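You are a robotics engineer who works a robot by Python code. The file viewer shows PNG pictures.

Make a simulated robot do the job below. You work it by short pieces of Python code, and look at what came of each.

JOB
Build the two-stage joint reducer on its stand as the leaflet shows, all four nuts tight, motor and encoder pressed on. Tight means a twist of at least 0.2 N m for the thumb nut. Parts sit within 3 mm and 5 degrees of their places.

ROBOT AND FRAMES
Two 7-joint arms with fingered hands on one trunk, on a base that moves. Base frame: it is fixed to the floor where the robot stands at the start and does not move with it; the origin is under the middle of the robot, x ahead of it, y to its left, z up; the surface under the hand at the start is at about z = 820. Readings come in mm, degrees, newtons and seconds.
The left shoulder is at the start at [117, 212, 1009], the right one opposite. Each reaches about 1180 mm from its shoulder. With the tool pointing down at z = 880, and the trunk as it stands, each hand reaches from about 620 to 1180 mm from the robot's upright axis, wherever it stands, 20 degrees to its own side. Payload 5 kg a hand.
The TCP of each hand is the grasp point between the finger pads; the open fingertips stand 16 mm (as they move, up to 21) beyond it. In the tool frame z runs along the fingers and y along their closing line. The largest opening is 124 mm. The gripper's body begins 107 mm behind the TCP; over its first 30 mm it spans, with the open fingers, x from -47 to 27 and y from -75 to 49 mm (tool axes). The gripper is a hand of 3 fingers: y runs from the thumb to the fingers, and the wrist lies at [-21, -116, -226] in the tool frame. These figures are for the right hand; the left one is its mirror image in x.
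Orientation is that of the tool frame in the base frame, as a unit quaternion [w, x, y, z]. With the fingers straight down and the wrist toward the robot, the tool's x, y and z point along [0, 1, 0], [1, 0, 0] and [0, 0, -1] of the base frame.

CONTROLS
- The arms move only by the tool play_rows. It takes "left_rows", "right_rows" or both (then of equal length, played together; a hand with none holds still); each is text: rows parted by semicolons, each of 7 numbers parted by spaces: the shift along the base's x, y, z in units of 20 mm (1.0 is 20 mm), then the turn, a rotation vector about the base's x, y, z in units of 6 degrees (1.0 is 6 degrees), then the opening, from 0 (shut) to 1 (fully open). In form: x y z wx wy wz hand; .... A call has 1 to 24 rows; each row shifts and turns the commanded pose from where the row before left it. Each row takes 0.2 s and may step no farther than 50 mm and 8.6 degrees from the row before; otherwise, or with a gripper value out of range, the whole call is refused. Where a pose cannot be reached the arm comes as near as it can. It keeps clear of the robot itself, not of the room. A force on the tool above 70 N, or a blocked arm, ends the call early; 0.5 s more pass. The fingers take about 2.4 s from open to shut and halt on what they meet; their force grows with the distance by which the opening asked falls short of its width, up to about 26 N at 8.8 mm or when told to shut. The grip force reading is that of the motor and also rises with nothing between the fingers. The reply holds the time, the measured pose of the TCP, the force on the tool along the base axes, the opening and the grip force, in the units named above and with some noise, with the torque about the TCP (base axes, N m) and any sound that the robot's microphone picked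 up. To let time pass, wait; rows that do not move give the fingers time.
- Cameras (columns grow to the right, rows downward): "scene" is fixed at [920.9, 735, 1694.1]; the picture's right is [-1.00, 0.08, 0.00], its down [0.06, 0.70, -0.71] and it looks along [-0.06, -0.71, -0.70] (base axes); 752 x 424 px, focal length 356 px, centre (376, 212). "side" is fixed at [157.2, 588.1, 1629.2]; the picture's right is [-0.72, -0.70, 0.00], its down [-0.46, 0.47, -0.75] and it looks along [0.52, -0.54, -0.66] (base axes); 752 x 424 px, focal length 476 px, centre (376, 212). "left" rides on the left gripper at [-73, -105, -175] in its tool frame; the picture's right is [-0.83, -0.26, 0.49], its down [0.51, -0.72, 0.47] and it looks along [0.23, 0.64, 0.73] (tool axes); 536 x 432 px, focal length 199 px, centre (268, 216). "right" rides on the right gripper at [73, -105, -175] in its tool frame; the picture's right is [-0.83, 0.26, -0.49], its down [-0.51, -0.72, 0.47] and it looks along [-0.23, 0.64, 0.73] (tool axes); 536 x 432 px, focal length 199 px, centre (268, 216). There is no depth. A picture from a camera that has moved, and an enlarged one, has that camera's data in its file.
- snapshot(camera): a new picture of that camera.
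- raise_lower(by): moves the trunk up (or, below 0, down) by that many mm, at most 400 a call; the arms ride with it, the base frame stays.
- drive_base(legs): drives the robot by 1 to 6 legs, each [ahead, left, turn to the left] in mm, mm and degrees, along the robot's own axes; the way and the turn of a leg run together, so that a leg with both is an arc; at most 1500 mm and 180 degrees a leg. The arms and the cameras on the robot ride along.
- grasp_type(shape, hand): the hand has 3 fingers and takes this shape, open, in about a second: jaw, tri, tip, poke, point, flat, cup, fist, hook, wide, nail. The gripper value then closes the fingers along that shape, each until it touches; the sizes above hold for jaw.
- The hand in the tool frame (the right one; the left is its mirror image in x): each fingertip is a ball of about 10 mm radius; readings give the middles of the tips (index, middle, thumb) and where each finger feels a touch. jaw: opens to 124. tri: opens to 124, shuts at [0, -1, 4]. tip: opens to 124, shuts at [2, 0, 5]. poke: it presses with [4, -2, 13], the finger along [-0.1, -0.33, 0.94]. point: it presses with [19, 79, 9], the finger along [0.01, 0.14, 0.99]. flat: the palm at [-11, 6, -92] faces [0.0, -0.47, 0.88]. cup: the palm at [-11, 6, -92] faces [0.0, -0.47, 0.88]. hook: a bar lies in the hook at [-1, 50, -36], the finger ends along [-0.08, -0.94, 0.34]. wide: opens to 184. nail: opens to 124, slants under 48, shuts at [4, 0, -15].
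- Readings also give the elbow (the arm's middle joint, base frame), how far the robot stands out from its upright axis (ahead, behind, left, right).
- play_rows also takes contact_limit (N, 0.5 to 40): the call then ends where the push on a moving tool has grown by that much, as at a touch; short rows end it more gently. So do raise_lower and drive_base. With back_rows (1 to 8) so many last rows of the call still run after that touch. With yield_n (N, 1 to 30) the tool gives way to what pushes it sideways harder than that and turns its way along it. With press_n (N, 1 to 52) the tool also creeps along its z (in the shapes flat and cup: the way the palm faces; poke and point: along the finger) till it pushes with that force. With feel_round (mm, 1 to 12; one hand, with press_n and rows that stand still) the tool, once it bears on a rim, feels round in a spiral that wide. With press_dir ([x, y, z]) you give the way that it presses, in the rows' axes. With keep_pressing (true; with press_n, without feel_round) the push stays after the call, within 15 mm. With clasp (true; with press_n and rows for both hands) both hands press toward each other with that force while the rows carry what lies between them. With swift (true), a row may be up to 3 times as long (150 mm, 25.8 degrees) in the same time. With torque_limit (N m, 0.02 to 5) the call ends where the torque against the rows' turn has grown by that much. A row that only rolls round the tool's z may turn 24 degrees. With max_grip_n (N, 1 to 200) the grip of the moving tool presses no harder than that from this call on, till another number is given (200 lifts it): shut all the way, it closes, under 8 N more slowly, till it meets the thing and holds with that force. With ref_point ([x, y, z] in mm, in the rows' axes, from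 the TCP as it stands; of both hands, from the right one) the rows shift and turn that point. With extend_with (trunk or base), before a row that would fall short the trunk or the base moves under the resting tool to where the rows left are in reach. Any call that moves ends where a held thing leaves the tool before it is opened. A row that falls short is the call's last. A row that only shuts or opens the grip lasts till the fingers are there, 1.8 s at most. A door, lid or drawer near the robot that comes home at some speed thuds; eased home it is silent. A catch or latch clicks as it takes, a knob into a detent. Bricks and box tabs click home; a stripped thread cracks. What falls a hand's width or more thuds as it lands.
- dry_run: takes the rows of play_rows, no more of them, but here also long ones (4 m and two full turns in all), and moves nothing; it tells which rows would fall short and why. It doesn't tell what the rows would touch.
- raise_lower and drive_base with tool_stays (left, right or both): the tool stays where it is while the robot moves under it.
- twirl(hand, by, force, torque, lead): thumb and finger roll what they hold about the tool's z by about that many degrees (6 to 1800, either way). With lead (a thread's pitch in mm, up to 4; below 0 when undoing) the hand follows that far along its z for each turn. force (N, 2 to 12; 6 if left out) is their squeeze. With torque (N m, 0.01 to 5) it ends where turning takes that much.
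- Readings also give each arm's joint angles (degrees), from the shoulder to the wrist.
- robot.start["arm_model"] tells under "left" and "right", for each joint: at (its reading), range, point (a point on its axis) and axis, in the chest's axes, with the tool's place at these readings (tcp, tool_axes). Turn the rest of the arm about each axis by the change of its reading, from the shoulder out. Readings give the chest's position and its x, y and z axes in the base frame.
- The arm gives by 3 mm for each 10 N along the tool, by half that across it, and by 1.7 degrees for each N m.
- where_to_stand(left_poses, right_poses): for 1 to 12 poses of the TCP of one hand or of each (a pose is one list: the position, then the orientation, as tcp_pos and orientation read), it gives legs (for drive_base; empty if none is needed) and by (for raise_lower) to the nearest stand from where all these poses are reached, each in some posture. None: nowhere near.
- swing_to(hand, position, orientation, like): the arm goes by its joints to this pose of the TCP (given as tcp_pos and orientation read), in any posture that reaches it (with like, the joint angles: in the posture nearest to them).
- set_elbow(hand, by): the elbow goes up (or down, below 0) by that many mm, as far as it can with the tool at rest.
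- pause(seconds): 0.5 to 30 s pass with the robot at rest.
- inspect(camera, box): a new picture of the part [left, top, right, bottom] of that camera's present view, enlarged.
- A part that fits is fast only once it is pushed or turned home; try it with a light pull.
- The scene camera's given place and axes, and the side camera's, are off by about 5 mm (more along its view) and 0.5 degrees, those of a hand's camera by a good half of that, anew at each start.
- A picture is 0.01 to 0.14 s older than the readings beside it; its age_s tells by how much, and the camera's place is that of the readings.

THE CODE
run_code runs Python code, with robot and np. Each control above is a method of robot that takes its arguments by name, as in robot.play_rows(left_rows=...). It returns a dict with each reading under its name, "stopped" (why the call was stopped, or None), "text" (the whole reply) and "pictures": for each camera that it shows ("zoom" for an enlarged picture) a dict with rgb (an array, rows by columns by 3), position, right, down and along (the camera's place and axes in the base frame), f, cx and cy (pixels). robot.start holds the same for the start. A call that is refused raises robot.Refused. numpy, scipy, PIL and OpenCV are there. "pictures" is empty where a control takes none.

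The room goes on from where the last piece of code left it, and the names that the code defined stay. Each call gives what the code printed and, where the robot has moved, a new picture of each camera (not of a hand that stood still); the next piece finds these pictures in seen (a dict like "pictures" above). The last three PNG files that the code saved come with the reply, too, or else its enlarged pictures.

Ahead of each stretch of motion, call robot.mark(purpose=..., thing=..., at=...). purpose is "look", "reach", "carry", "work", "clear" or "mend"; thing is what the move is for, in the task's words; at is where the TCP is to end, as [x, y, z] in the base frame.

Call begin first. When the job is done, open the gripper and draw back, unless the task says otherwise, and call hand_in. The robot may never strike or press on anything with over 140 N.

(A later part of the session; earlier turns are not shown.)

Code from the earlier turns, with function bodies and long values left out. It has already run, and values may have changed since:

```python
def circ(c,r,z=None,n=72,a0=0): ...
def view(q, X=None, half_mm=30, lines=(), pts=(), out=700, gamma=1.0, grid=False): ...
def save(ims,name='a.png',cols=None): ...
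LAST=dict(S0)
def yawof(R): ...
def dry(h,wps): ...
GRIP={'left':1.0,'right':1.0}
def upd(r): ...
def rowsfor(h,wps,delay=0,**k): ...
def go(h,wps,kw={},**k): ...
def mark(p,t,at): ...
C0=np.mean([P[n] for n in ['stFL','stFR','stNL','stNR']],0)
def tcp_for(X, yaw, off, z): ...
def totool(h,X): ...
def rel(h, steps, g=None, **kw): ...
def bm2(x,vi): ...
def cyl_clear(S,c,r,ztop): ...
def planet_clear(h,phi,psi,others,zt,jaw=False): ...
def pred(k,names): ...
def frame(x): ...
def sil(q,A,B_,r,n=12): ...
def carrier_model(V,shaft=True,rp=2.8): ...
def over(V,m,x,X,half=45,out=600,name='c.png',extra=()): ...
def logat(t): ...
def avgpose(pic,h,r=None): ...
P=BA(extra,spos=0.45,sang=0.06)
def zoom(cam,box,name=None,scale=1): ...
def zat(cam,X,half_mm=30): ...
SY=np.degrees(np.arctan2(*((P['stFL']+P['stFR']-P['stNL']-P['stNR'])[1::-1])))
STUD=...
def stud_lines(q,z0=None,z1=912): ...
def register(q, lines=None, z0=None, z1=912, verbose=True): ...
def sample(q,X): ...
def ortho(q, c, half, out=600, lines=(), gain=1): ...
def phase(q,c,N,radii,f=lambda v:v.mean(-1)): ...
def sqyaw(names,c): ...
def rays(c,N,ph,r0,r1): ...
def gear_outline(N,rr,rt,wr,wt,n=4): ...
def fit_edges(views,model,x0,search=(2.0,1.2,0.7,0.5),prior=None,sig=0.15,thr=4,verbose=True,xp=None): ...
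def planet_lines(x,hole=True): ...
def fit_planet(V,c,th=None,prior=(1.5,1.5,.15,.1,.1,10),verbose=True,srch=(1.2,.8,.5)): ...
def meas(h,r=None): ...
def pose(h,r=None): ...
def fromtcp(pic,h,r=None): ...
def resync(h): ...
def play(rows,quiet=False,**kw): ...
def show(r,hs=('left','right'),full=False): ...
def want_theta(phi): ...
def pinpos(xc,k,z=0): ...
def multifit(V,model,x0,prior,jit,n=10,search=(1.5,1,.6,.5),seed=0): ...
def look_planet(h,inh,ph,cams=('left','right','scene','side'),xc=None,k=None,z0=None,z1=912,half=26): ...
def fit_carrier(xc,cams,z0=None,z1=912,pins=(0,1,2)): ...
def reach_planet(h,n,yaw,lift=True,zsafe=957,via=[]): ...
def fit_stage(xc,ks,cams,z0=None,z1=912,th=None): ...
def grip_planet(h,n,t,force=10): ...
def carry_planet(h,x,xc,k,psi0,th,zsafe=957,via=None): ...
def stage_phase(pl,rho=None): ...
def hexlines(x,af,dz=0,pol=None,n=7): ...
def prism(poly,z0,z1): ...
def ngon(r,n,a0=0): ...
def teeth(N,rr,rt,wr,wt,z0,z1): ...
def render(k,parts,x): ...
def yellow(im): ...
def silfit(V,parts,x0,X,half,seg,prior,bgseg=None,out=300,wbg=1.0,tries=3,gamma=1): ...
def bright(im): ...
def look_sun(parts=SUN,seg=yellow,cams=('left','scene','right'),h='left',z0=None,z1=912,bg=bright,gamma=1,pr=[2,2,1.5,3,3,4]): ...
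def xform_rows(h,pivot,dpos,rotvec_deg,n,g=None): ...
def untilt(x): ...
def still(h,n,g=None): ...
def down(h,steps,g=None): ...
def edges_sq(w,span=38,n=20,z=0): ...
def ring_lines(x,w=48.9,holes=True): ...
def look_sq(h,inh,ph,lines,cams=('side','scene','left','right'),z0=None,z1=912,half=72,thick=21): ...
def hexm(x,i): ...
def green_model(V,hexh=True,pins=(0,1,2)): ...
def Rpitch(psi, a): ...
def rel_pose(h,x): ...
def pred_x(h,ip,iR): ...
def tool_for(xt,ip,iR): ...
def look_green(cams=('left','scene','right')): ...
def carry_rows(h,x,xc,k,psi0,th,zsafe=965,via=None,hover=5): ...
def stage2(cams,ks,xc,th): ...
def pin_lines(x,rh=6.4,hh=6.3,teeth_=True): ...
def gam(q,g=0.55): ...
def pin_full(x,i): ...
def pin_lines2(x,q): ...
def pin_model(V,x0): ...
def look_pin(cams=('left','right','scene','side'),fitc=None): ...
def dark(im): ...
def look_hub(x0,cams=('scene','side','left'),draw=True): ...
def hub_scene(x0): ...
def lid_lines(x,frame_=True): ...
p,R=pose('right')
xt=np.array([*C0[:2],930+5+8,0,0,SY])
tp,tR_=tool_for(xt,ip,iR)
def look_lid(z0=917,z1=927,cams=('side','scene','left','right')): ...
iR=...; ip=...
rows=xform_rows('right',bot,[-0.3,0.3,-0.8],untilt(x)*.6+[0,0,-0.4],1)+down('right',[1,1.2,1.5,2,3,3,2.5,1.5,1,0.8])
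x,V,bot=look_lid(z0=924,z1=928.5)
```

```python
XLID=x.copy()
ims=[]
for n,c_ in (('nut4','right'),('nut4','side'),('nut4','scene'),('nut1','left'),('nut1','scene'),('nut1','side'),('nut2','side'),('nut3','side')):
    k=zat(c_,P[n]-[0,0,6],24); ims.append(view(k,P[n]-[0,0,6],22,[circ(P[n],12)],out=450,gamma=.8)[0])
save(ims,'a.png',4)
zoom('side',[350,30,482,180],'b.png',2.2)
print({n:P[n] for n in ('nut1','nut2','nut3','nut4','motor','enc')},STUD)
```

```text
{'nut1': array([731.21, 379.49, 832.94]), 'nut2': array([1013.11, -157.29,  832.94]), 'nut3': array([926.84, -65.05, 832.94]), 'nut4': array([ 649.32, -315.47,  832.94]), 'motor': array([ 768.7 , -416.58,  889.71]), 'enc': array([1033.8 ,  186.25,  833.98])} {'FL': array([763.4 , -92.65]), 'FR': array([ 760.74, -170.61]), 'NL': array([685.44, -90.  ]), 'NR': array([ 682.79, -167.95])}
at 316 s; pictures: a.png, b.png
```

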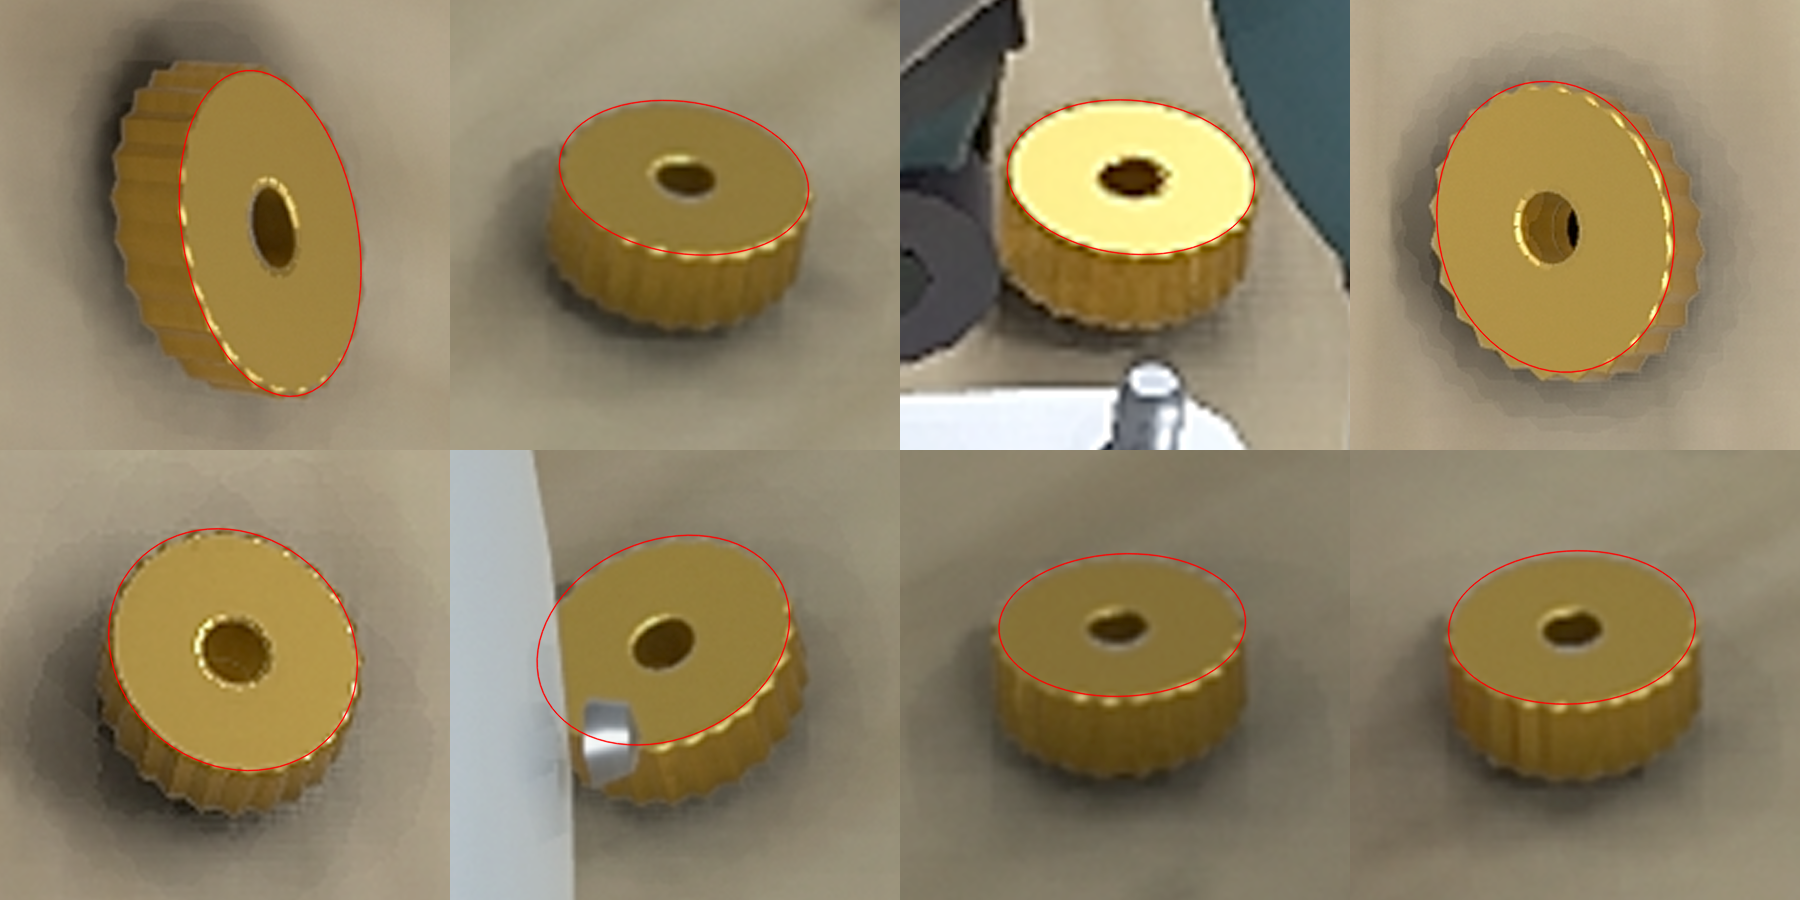

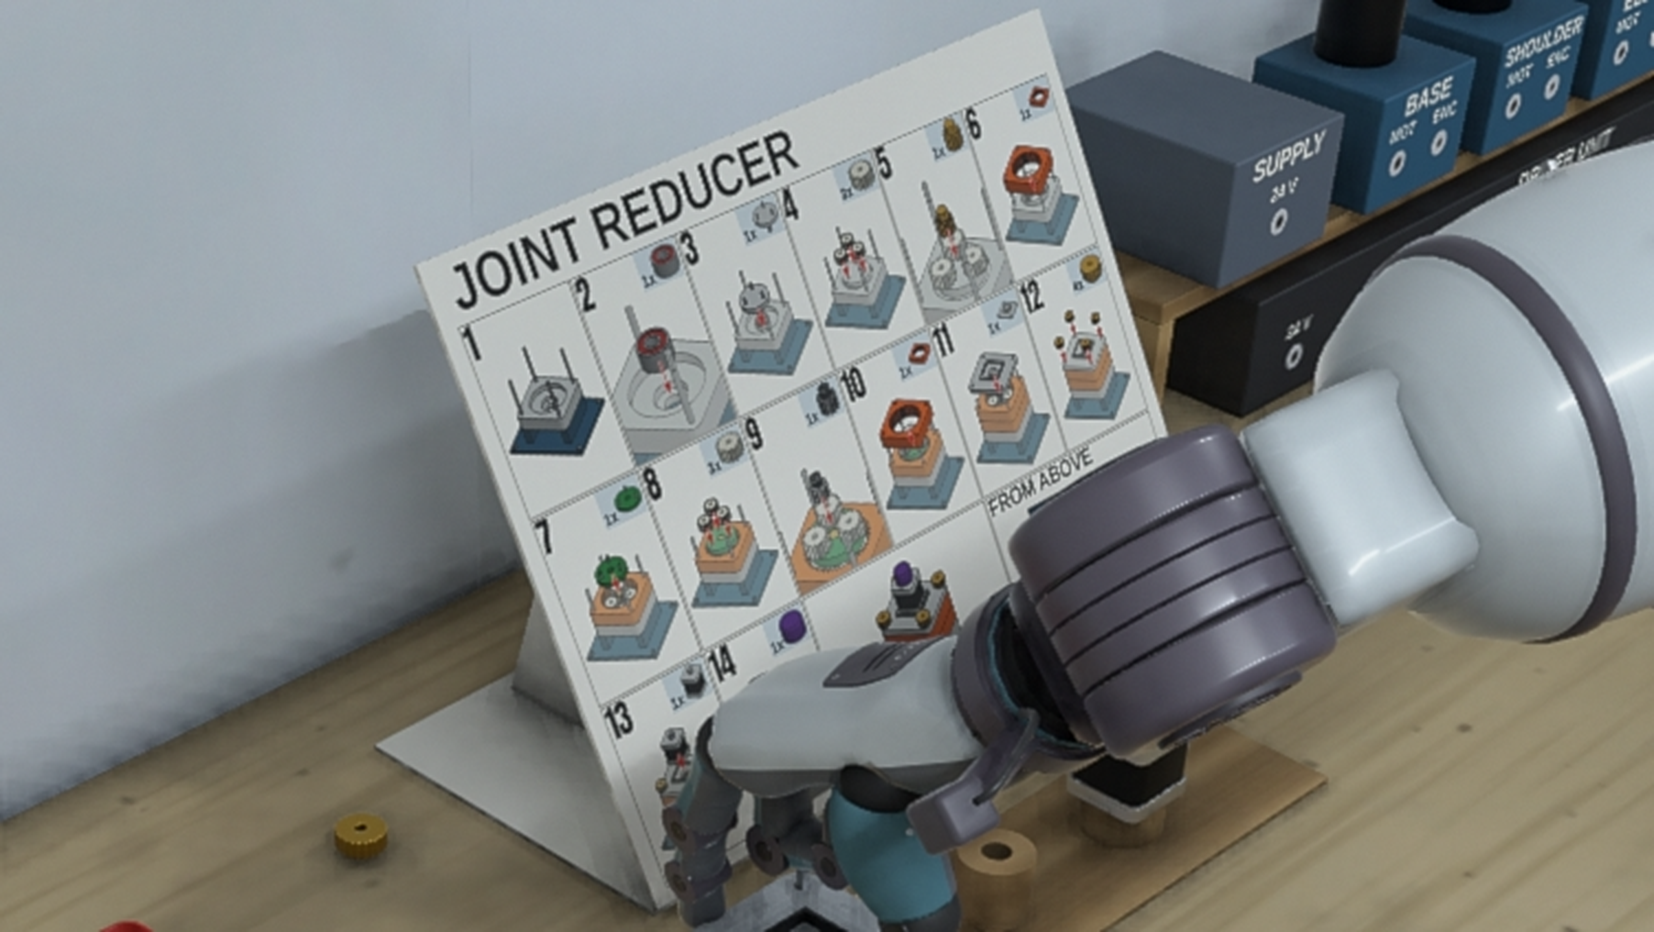

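```python
print(dry('right',[([723,-130,955],-2),([649,-315,880],43),([649,-315,837],43),([700,-240,960],43),([761,-170,960],43),([761,-170,938],43),([761,-170,965],43),([927,-65,900],20),([927,-65,837],20),([927,-65,900],20),([685,-90,965],43),([685,-90,938],43)]).split('\n')[0])
print(dry('left',[([731,379,837],-50),([731,379,900],-50),([763,-92,960],-47),([763,-92,938],-47),([1013,-157,900],-15),([1013,-157,837],-15),([683,-168,965],-47),([683,-168,938],-47)]).split('\n')[0])
s=STUD['NL']; k=zat('left',[*s,926],12); k2=zat('right',[*s,926],12)
save([view(q,[*s,926],9,[circ([*s,z],2.9) for z in (922,926,930)],out=700)[0] for q in (k,k2)],'c.png',2)
```

```text
every row is in reach
left hand would fall short: row 7, 8 (row 7: the arm would meet the other arm; short by 128.0 mm and 12.0 degrees; the last pose is in reach with the trunk moved by 200.0 mm; with extend_with the robot looks for a place from which the rows are in reach)
at 316 s; pictures: scene, side, c.png
```

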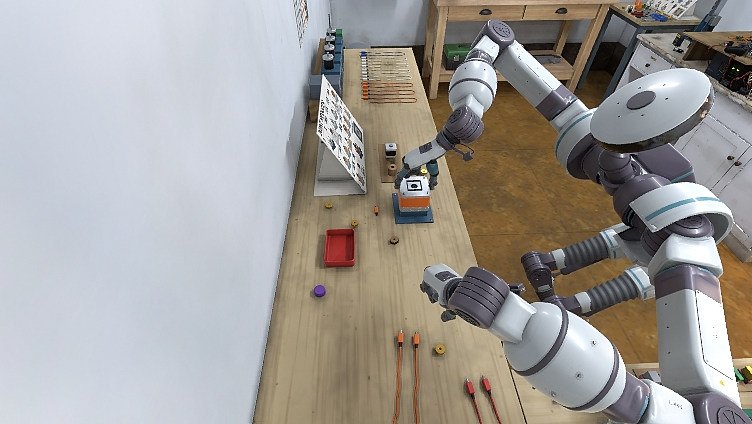

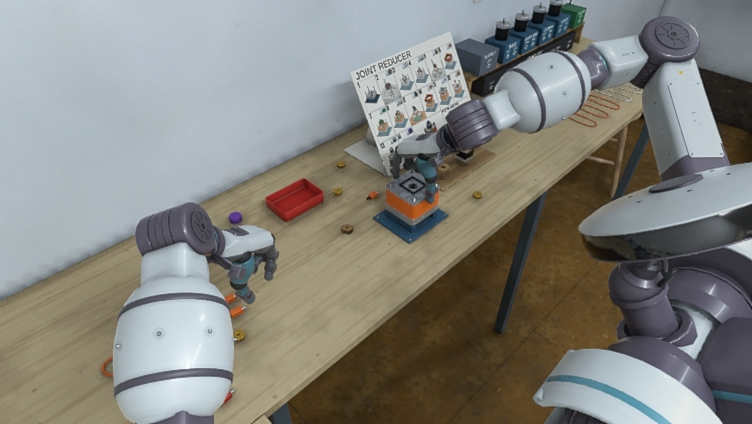

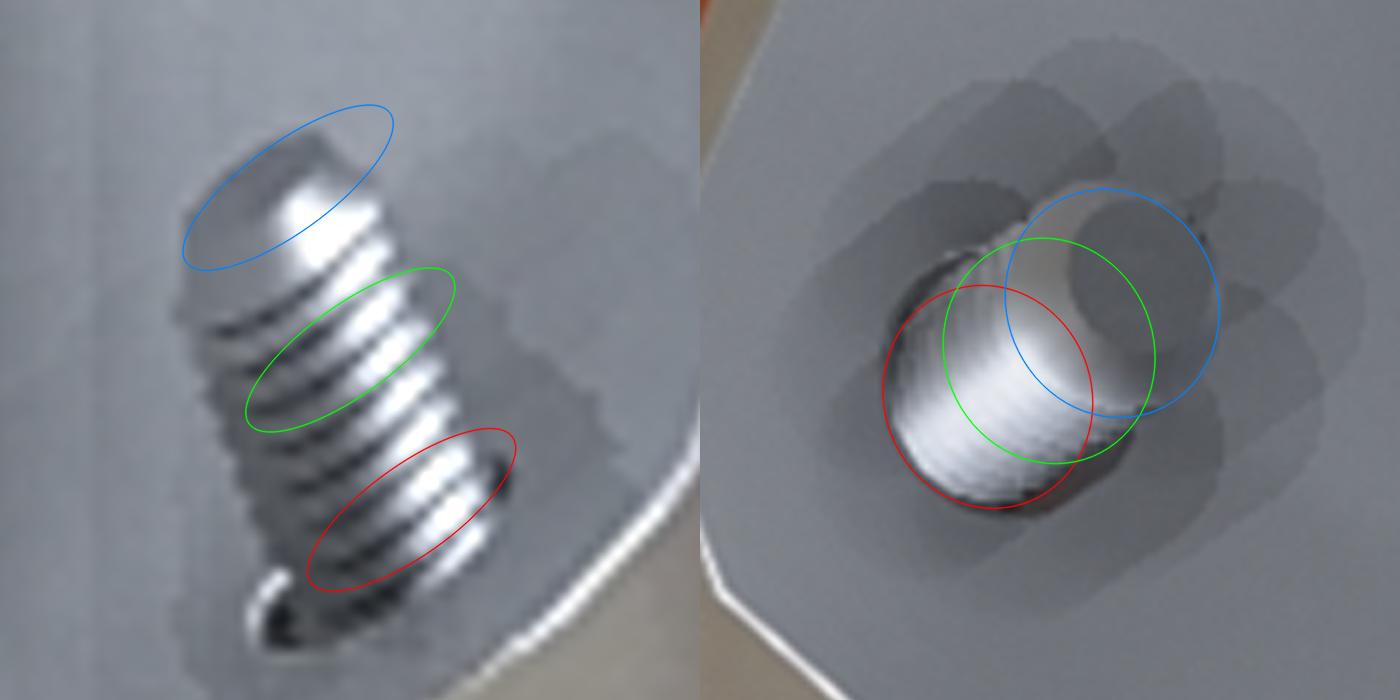

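```python
def nut_lines(x):
    R=frame(x); c=np.array(x[:3]); return [(c+R.apply(circ([0,0,0],11.85,n=70)),None),(c+R.apply(circ([0,0,0],3.05,n=24)),None)]
def nut_seen(h,X,prior=(2,2,.1,.3,.3,.1)):
    q=zat(h,X,30); x=multifit([q],lambda x,vi:nut_lines(x),[*X[:3],0,0,0],prior,np.array([1,1,0,0,0,0]),n=8)
    print('seen',totool(h,x[:3]),'BA',totool(h,X[:3]),LAST[h+'_fingertips']); over([q],lambda x,vi:nut_lines(x),x,x[:3],28); return x
r=play({'right':[[0,0,0,0,0,0,0.85],[0,0,0,0,0,0,0.85]]},quiet=True)
p,R=pose('right'); tN=tcp_for(P['nut4'],43,(1.0,-0.7),836.6)
mark('reach','thumb nut',tN)
r=go('right',[([p[0],p[1],962],None,0.85),([690,-235,955],22,0.6),([tN[0],tN[1],885],43,0.33),(tN+[0,0,2],43,0.31)],rad=22,vend=4,vmax=36,acc=12)
x=nut_seen('right',P['nut4'])
```

```text
t=320.2 stopped=None
 right pos [ 648.3 -316.7  838.7] (est [ 649.74 -316.06  838.63]) yaw 42.9 tilt(-0.0,-0.1) F [0.7, 0.4, -0.2] T [0.02, 0.0, 0.0] w 38.3 gf 0.0
fit [ 648.89 -315.71  832.92    0.34    0.13    0.  ] inliers 79
seen [ 0.84 -0.37  5.71] BA [0.72 0.1  5.69] [[1.4, 24.9, 5.0], [-12.3, -4.4, -58.3], [0.1, -27.8, 1.9]]
at 320 s; pictures: scene, right, side, c.png
```

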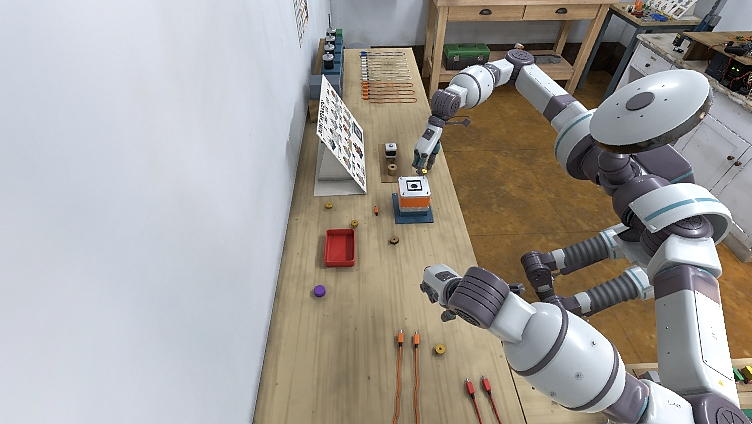

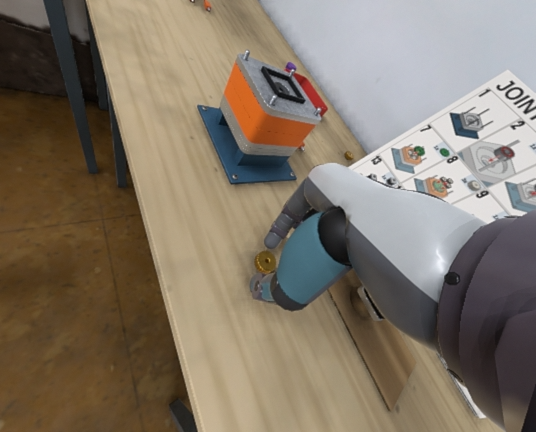

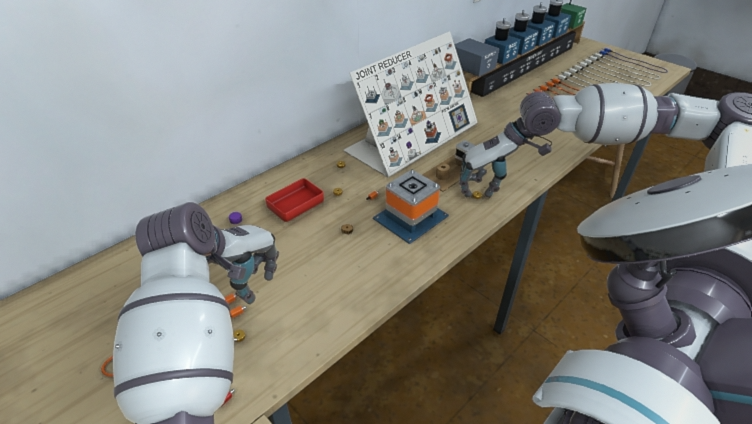

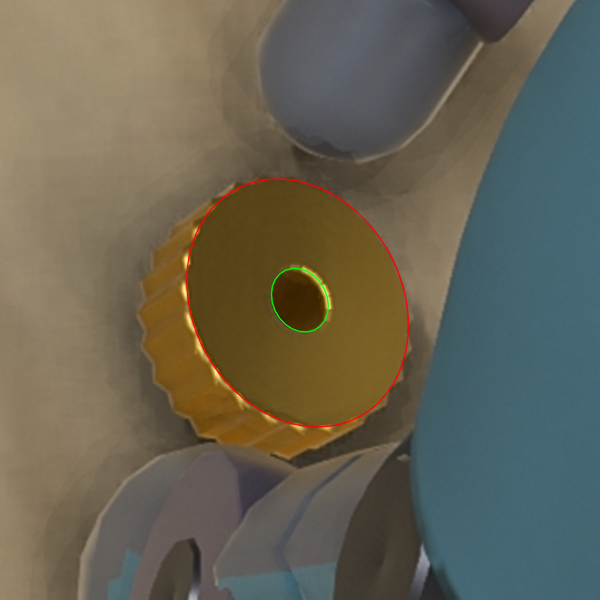

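```python
r=rel('right',[(0,0,-1.6,0,0.28),(0,0,-0.7,0,0.25),(0,0,0,0,0),(0,0,0,0,0)],max_grip_n=9)
x=nut_seen('right',x[:3],prior=(2,2,.1,2,2,.1)); inhN=totool('right',x[:3]); inhN[2]+=0.5
def carry_nut(h,inh,stud,psi,via=None,lift=32):
    s=STUD[stud]; t=tcp_for(s,psi,inh[:2],930+4+13+inh[2]); p,R=pose(h)
    mark('carry','thumb nut',t-[0,0,8]); d=t[:2]-p[:2]; L=np.linalg.norm(d); u=d/L
    wps=[(p+[0,0,lift],None)]+(via or [([*(t[:2]-u*min(115,L*.6)),968],psi+(yawof(R)-psi)*.2)])+[([t[0],t[1],968],psi),(t,psi)]
    rows=rowsfor(h,wps,rad=20,vend=3,vmax=40,acc=12)+still(h,1)
    return play({h:rows})
def look_nut(h,inh,stud,cams=None,reg=True):
    p,R=pose(h); X=p+R.apply(inh); cams=cams or (h,'scene','side','left' if h=='right' else 'right')
    V=[]
    for c_ in cams:
        if c_ in('left','right'): V.append(reg_lid(zat(c_,np.r_[(X[:2]+C0[:2])/2,925],75)))
        else: V.append(zat(c_,X-[0,0,8],30))
    x=multifit(V,lambda x,vi:nut_lines(x),[*X,0,0,0],(2,2,1.5,3,3,.1),np.array([.8,.8,.8,1,1,0]),n=8)
    bot=x[:3]+frame(x).apply([0,0,-13]); print('bottom',bot,'to stud',STUD[stud]-bot[:2],'in hand',totool(h,x[:3]))
    over(V,lambda x,i:nut_lines(x)+[(circ([*STUD[stud],930],1.85),None),(circ([*STUD[stud],921.3],3.2),None)],x,x[:3]-[0,0,9],28); return x,V,bot
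def reg_lid(q):
    base=lid_lines(XLID); d=fit_edges([q],lambda x,vi:[(l-x,w) for l,w in base],[0,0,0],search=(2.0,1.0,.6,.5),prior=[1.5,1.5,1.5],verbose=False)
    print('reg',q['cam'],d,fit_edges.inl); k=dict(q); k['position']=q['position']+d; return k
V=[zat(c_,XLID[:3],70) for c_ in ('side','scene')]
XLID=multifit(V,lambda x,i:lid_lines(x),XLID,(1,1,1,.1,.1,1),np.array([.3,.3,.3,0,0,.2]),n=4,search=(1.5,1,.6,.5))
r=carry_nut('right',inhN,'FR',43,via=[([690,-262,960],43)])
x,V,bot=look_nut('right',inhN,'FR')
```

```text
t=322.0 stopped=None
 right pos [ 649.5 -315.7  835.9] (est [ 649.66 -315.94  836.18]) yaw 42.9 tilt(-0.0,-0.1) F [0.3, 0.6, 1.1] T [0.01, -0.05, 0.0] w 26.4 gf 9.2
  right_mean force: [0.35, 0.18, 1.21]
  right_touch: [[1.1, 14.4, 5.4], None, [-0.8, -11.9, 3.4]]
fit [ 649.55 -317.15  832.93    1.07    1.39   -0.  ] inliers 64
seen [-0.81 -0.9   3.25] BA [ 0.69 -0.4   3.26] [[1.8, 18.9, 4.7], [-11.3, -4.0, -70.1], [0.5, -20.7, 2.1]]
fit [ 723.72 -130.96  921.04   -0.05   -0.18   -1.87] inliers 284
t=324.6 stopped=None
 right pos [ 760.  -166.1  949.6] (est [ 760.55 -168.25  950.35]) yaw 42.9 tilt(-0.0,-0.1) F [0.4, 0.2, -0.6] T [0.0, 0.0, 0.0] w 22.0 gf 3.7
  right_touch: [[-1.3, 12.5, 5.1], None, [-1.1, -11.7, 5.4]]
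reg right [-0.62  0.14 -0.28] 133
reg left [-0.49 -0.74 -0.43] 115
fit [ 761.19 -167.69  944.9     1.09    0.01    0.  ] inliers 159
bottom [ 760.95 -167.69  931.9 ] to stud [-0.21 -2.91] in hand [-0.03  0.86  5.45]
at 325 s; pictures: scene, right, side, c.png
```

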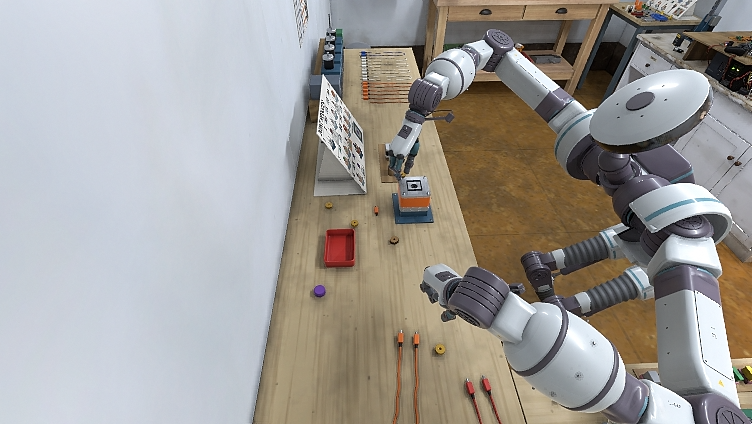

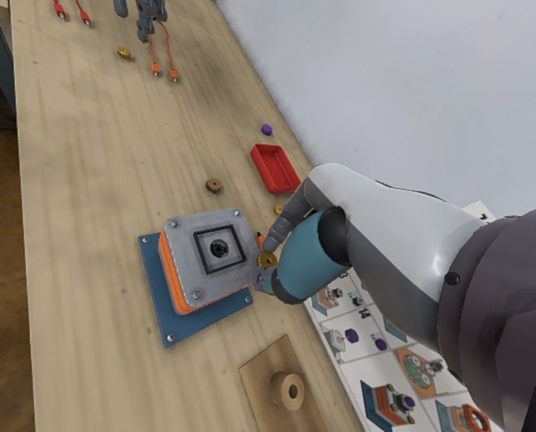

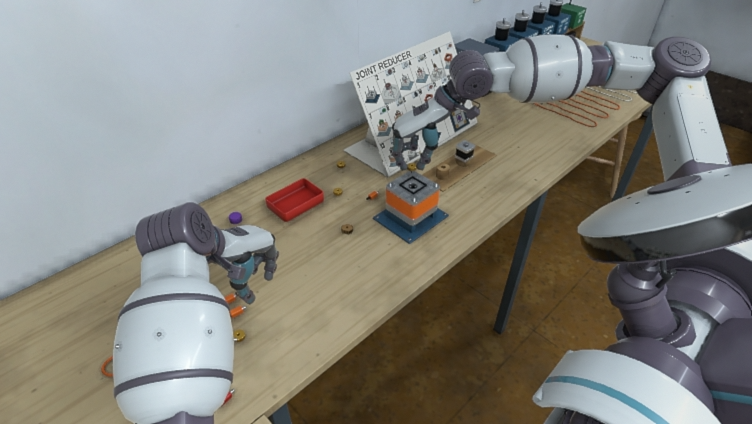

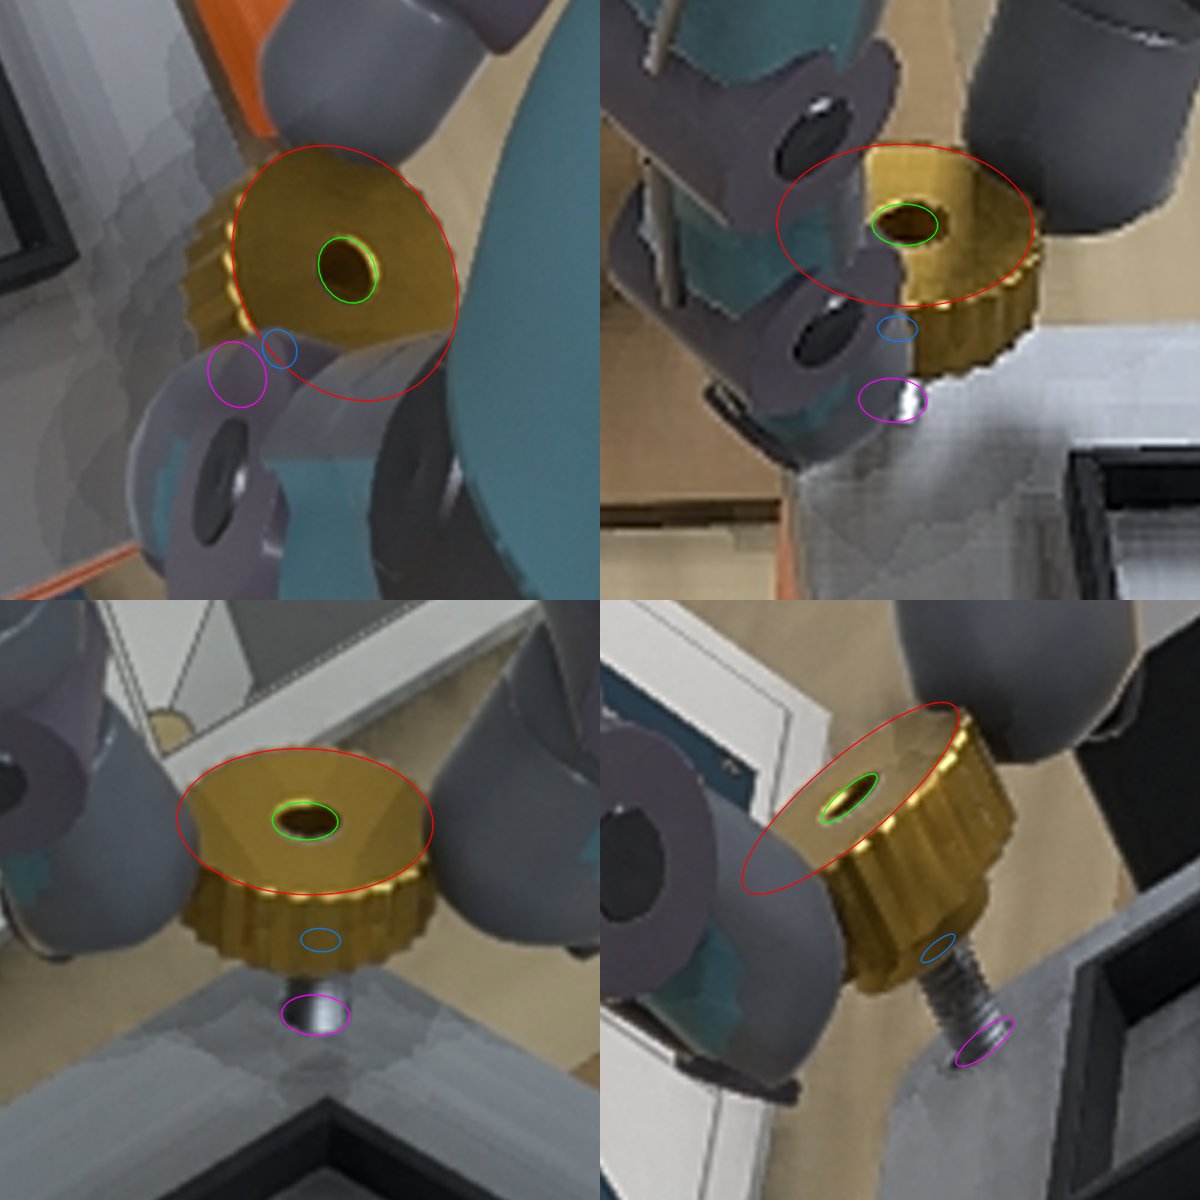

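```python
inhN=totool('right',x[:3])
r=rel('right',[(0,-0.4,0),(0,-0.3,-0.2),(0,-0.05,0),(0,-0.05,0)],contact_limit=3)
x,V,bot=look_nut('right',inhN,'FR')
```

```text
t=325.6 stopped=None
 right pos [ 760.6 -169.8  949.2] (est [ 760.57 -169.31  949.82]) yaw 42.9 tilt(-0.0,-0.1) F [-0.2, -0.2, -1.1] T [-0.02, 0.0, 0.01] w 22.0 gf 3.6
  right_touch: [[-0.9, 11.9, 4.9], None, [-1.1, -12.0, 5.5]]
reg right [-0.27  0.1  -0.14] 124
reg left [-0.49 -1.04 -0.55] 121
fit [ 760.82 -170.68  945.04   -2.87    0.25    0.  ] inliers 185
bottom [ 761.47 -170.74  932.06] to stud [-0.73  0.13] in hand [-1.17 -0.74  4.77]
at 326 s; pictures: scene, right, side, c.png
```

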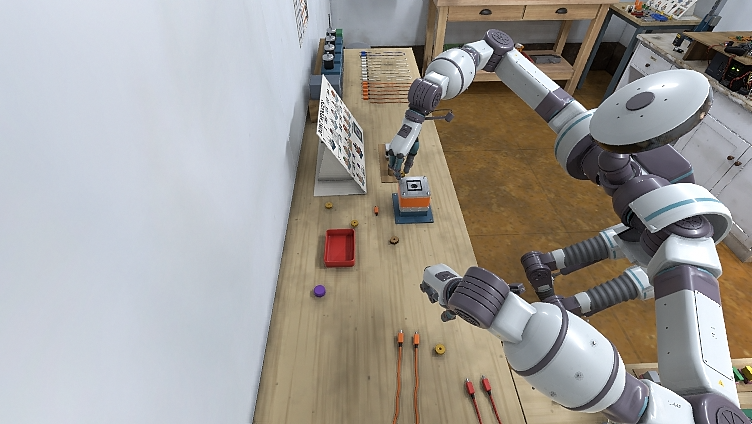

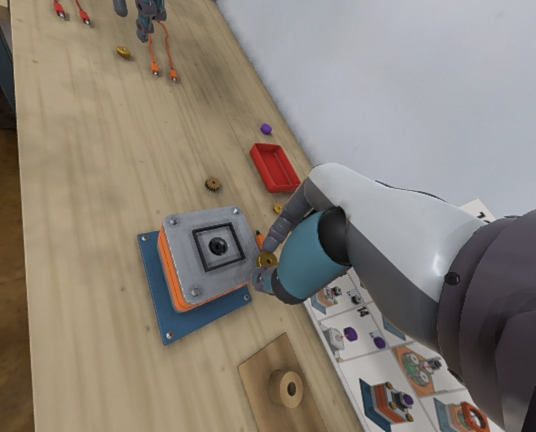

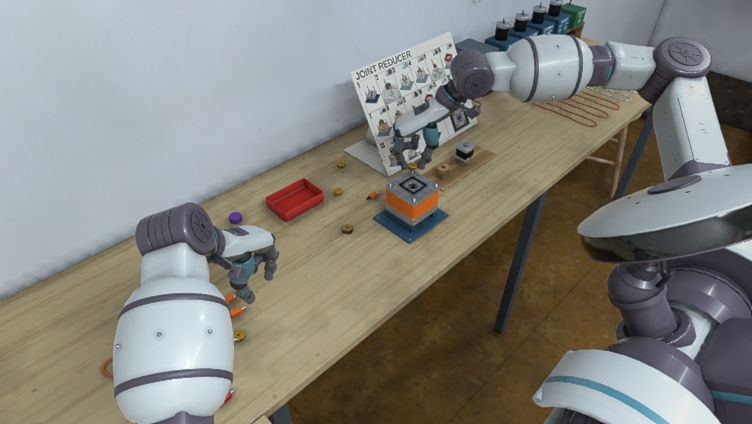

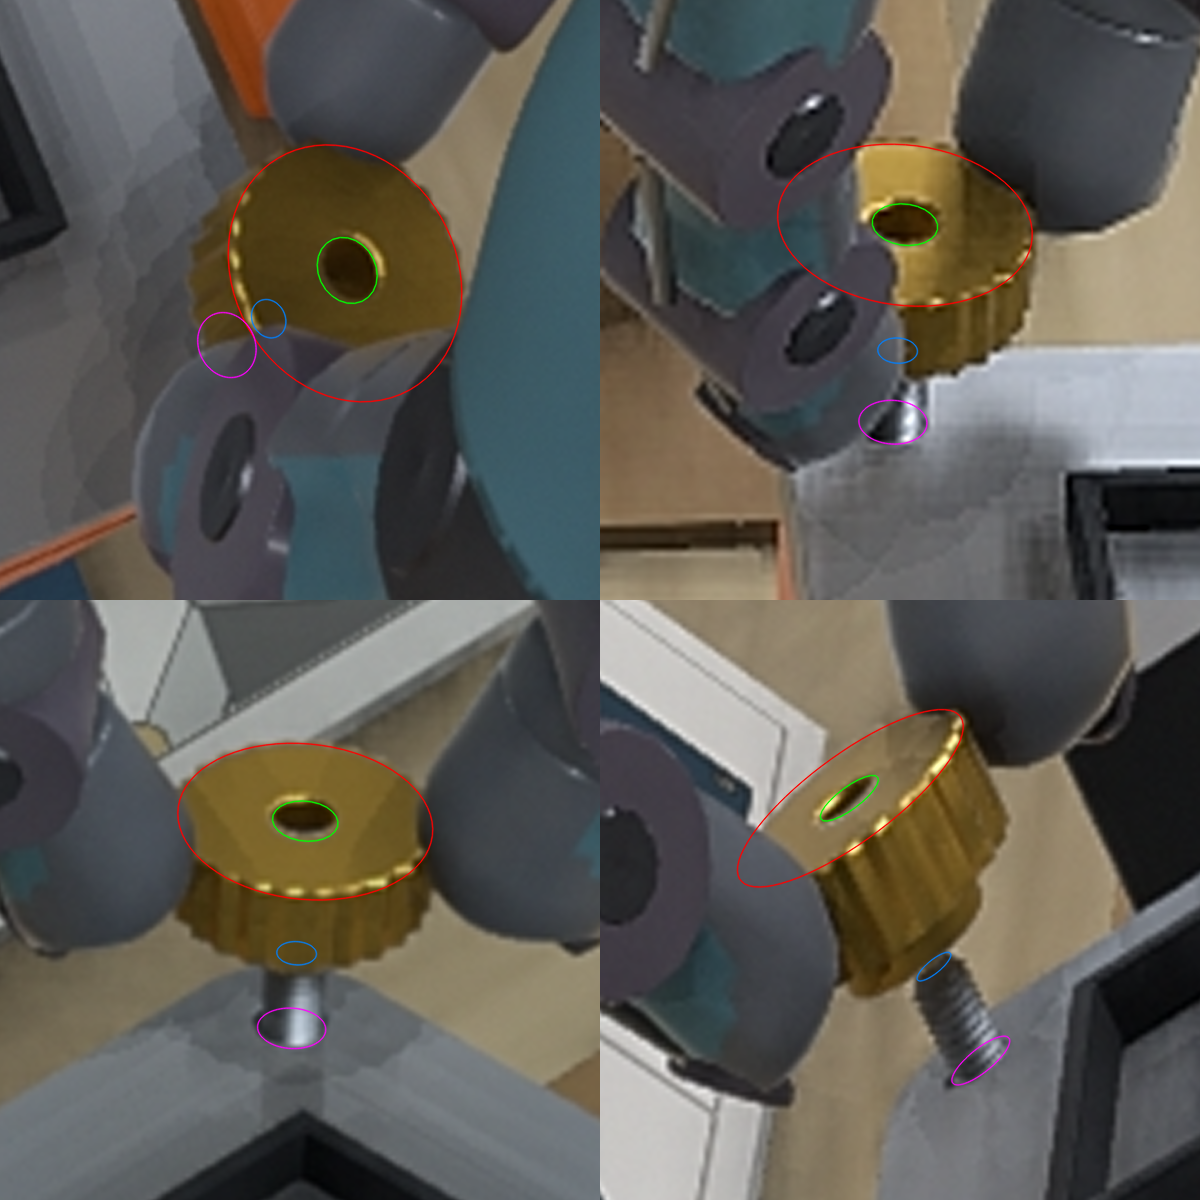

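```python
r=rel('right',[(-0.2,0.05,-1),(0,0,-1),(0,0,-1),(0,0,-1),(0,0,-1),(0,0,-1),(0,0,-1),(0,0,-1),(0,0,-1)],contact_limit=2.5)
x,V,bot=look_nut('right',inhN*[0,0,1]+[-1,-0.5,-0.5],'FR'); print(LAST['right_fingertips'])
```

```text
t=328.3 stopped=stopped in row 9 (right hand): the force on the tool changed by as much as was asked; the commanded pose now lies on the row's line, as far along as the tool got
 right pos [ 761.  -169.4  942.9] (est [ 761.  -169.4  942.9]) yaw 42.9 tilt(-0.0,-0.1) F [1.0, -0.3, 0.7] T [0.0, 0.01, -0.02] w 21.9 gf 4.7
  right_touch: [[-0.9, 11.9, 5.3], None, [-0.7, -12.0, 3.9]]
  stopped in row 9 (right hand): the force on the tool changed by as much as was asked; the commanded pose now lies on the row's line, as far along as the tool got
reg right [-0.71  0.16 -0.56] 121
reg left [-0.43 -0.7  -0.47] 124
fit [ 760.52 -170.56  938.16   -3.08    0.58    0.  ] inliers 180
bottom [ 761.22 -170.69  925.18] to stud [-0.48  0.08] in hand [-0.52 -1.13  4.74]
[[2.0, 20.0, 5.0], [-11.5, -3.3, -67.7], [-0.3, -21.2, 2.9]]
at 328 s; pictures: scene, right, side, c.png
```

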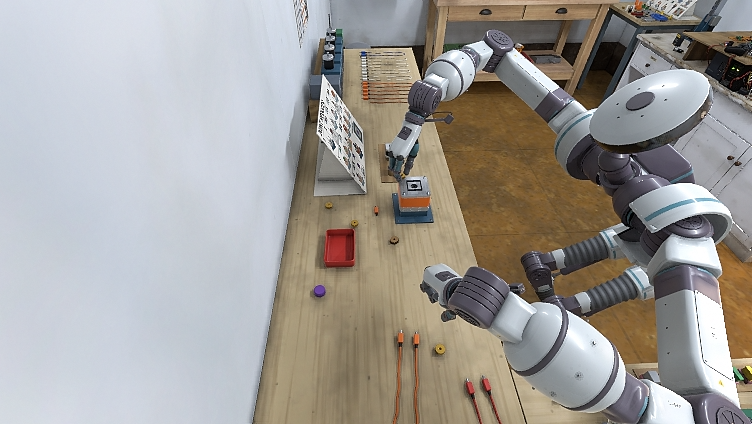

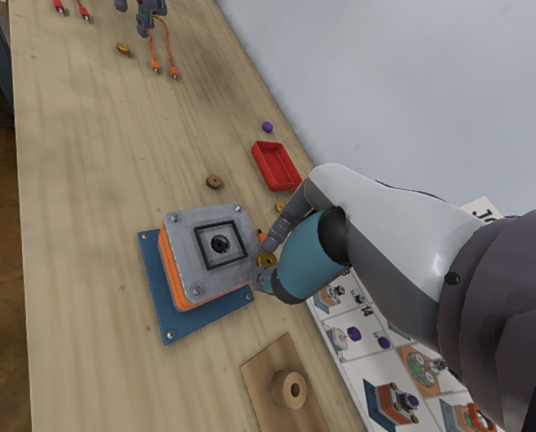

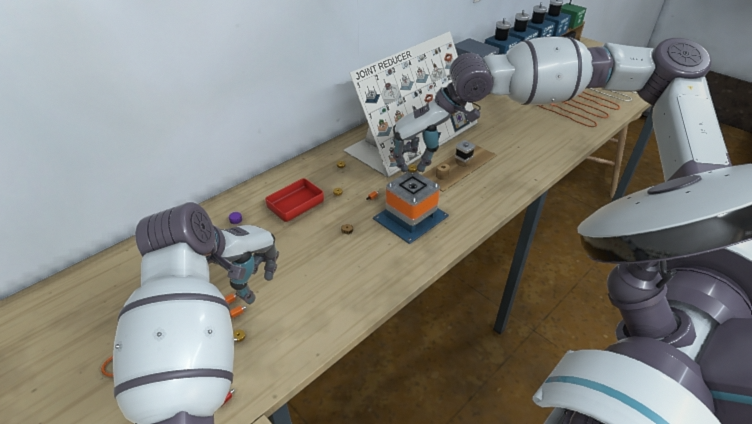

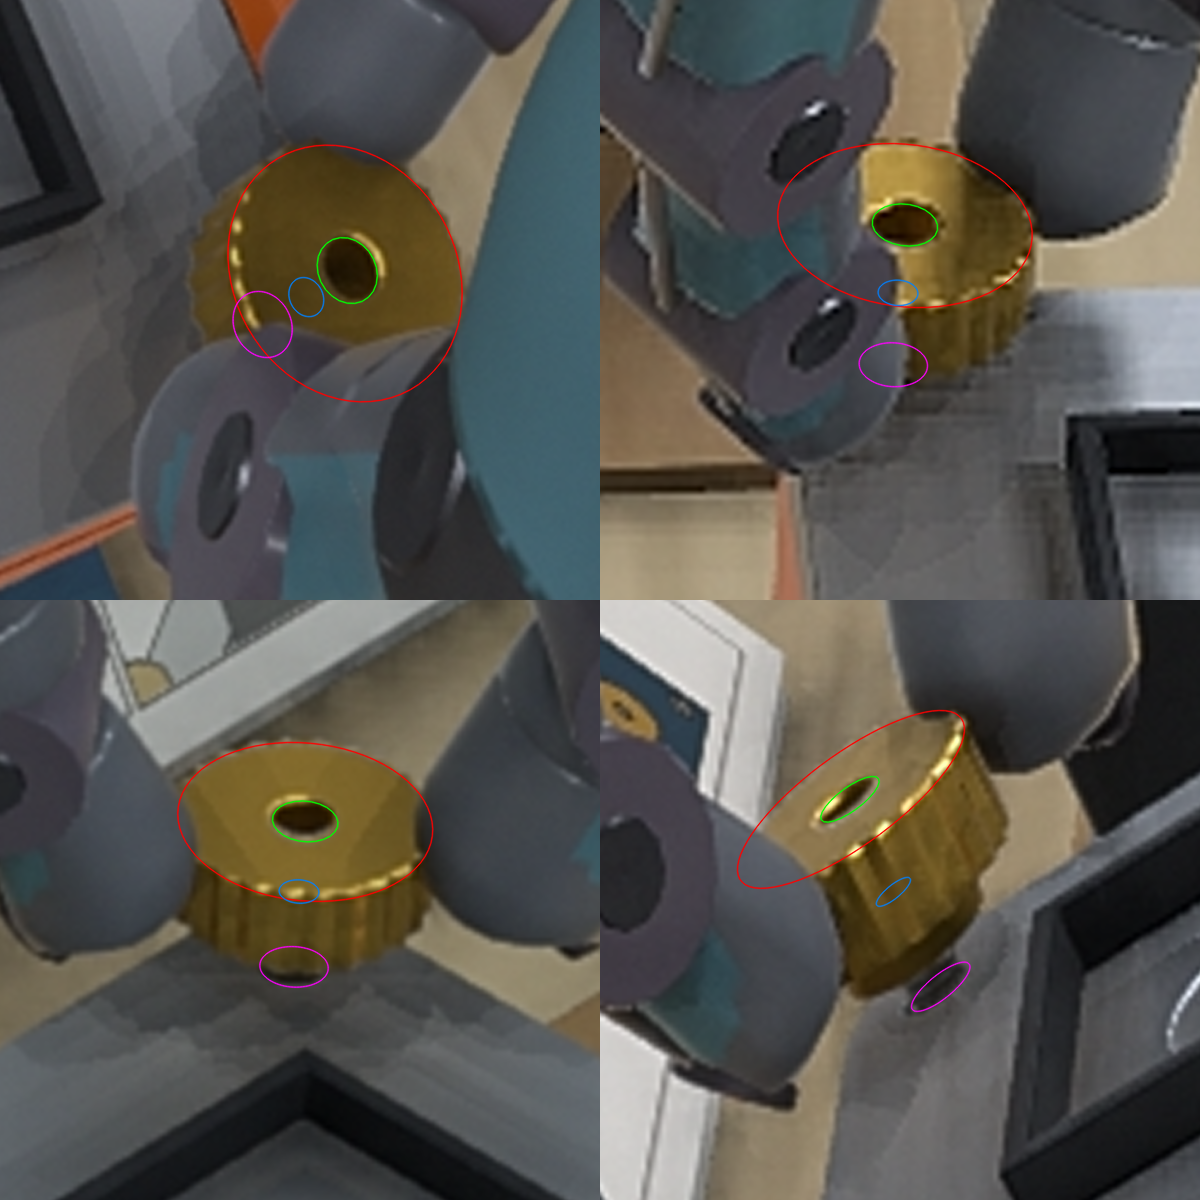

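```python
mark('work','thumb nut',pose('right')[0]-[0,0,4])
def twirl(h,**kw):
    r=upd(robot.twirl(hand=h,**kw)); resync(h); show(r,[h]); print(r[h+'_fingertips'])
    GRIP[h]=min(1,max(0,r[h+'_grip_width']/124)); return r
r=twirl('right',by=720,force=6,torque=0.3,lead=1.0)
def nut_on(stud,z,cams=('scene','side','left','right')):
    X=np.array([*STUD[stud],z]); V=[]
    for c_ in cams:
        if c_ in('left','right'): V.append(reg_lid(zat(c_,np.r_[(X[:2]+C0[:2])/2,925],75)))
        else: V.append(zat(c_,X-[0,0,6],30))
    x=multifit(V,lambda x,vi:nut_lines(x),[*X,0,0,0],(.5,.5,2,1,1,.1),np.array([.2,.2,1,0,0,0]),n=8)
    print('nut top',x[2],'gap',x[2]-13-XLID[2]); over(V,lambda x,i:nut_lines(x)+[(circ([*STUD[stud],921.2],7),None)],x,x[:3]-[0,0,7],28); return x
x=nut_on('FR',936.5)
```

```text
t=366.3 stopped=None
 right pos [ 761.3 -168.4  938.9] (est [ 761.3 -168.4  938.9]) yaw 42.9 tilt(-0.0,-0.1) F [-0.6, -0.6, -0.1] T [0.02, -0.01, -0.02] w 26.5 gf 0.1
  fingers rolled: 719.0
  strokes: 19
[[8.4, 22.7, 5.1], [-12.0, -4.1, -58.9], [-6.1, -24.3, 4.2]]
reg left [-0.51 -0.27 -0.26] 121
reg right [0.11 0.13 0.19] 125
fit [ 760.45 -170.34  935.25   -2.55    1.2    -0.  ] inliers 192
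nut top 935.2502947741751 gap 1.2073841120123916
at 366 s; pictures: scene, right, side, c.png
```

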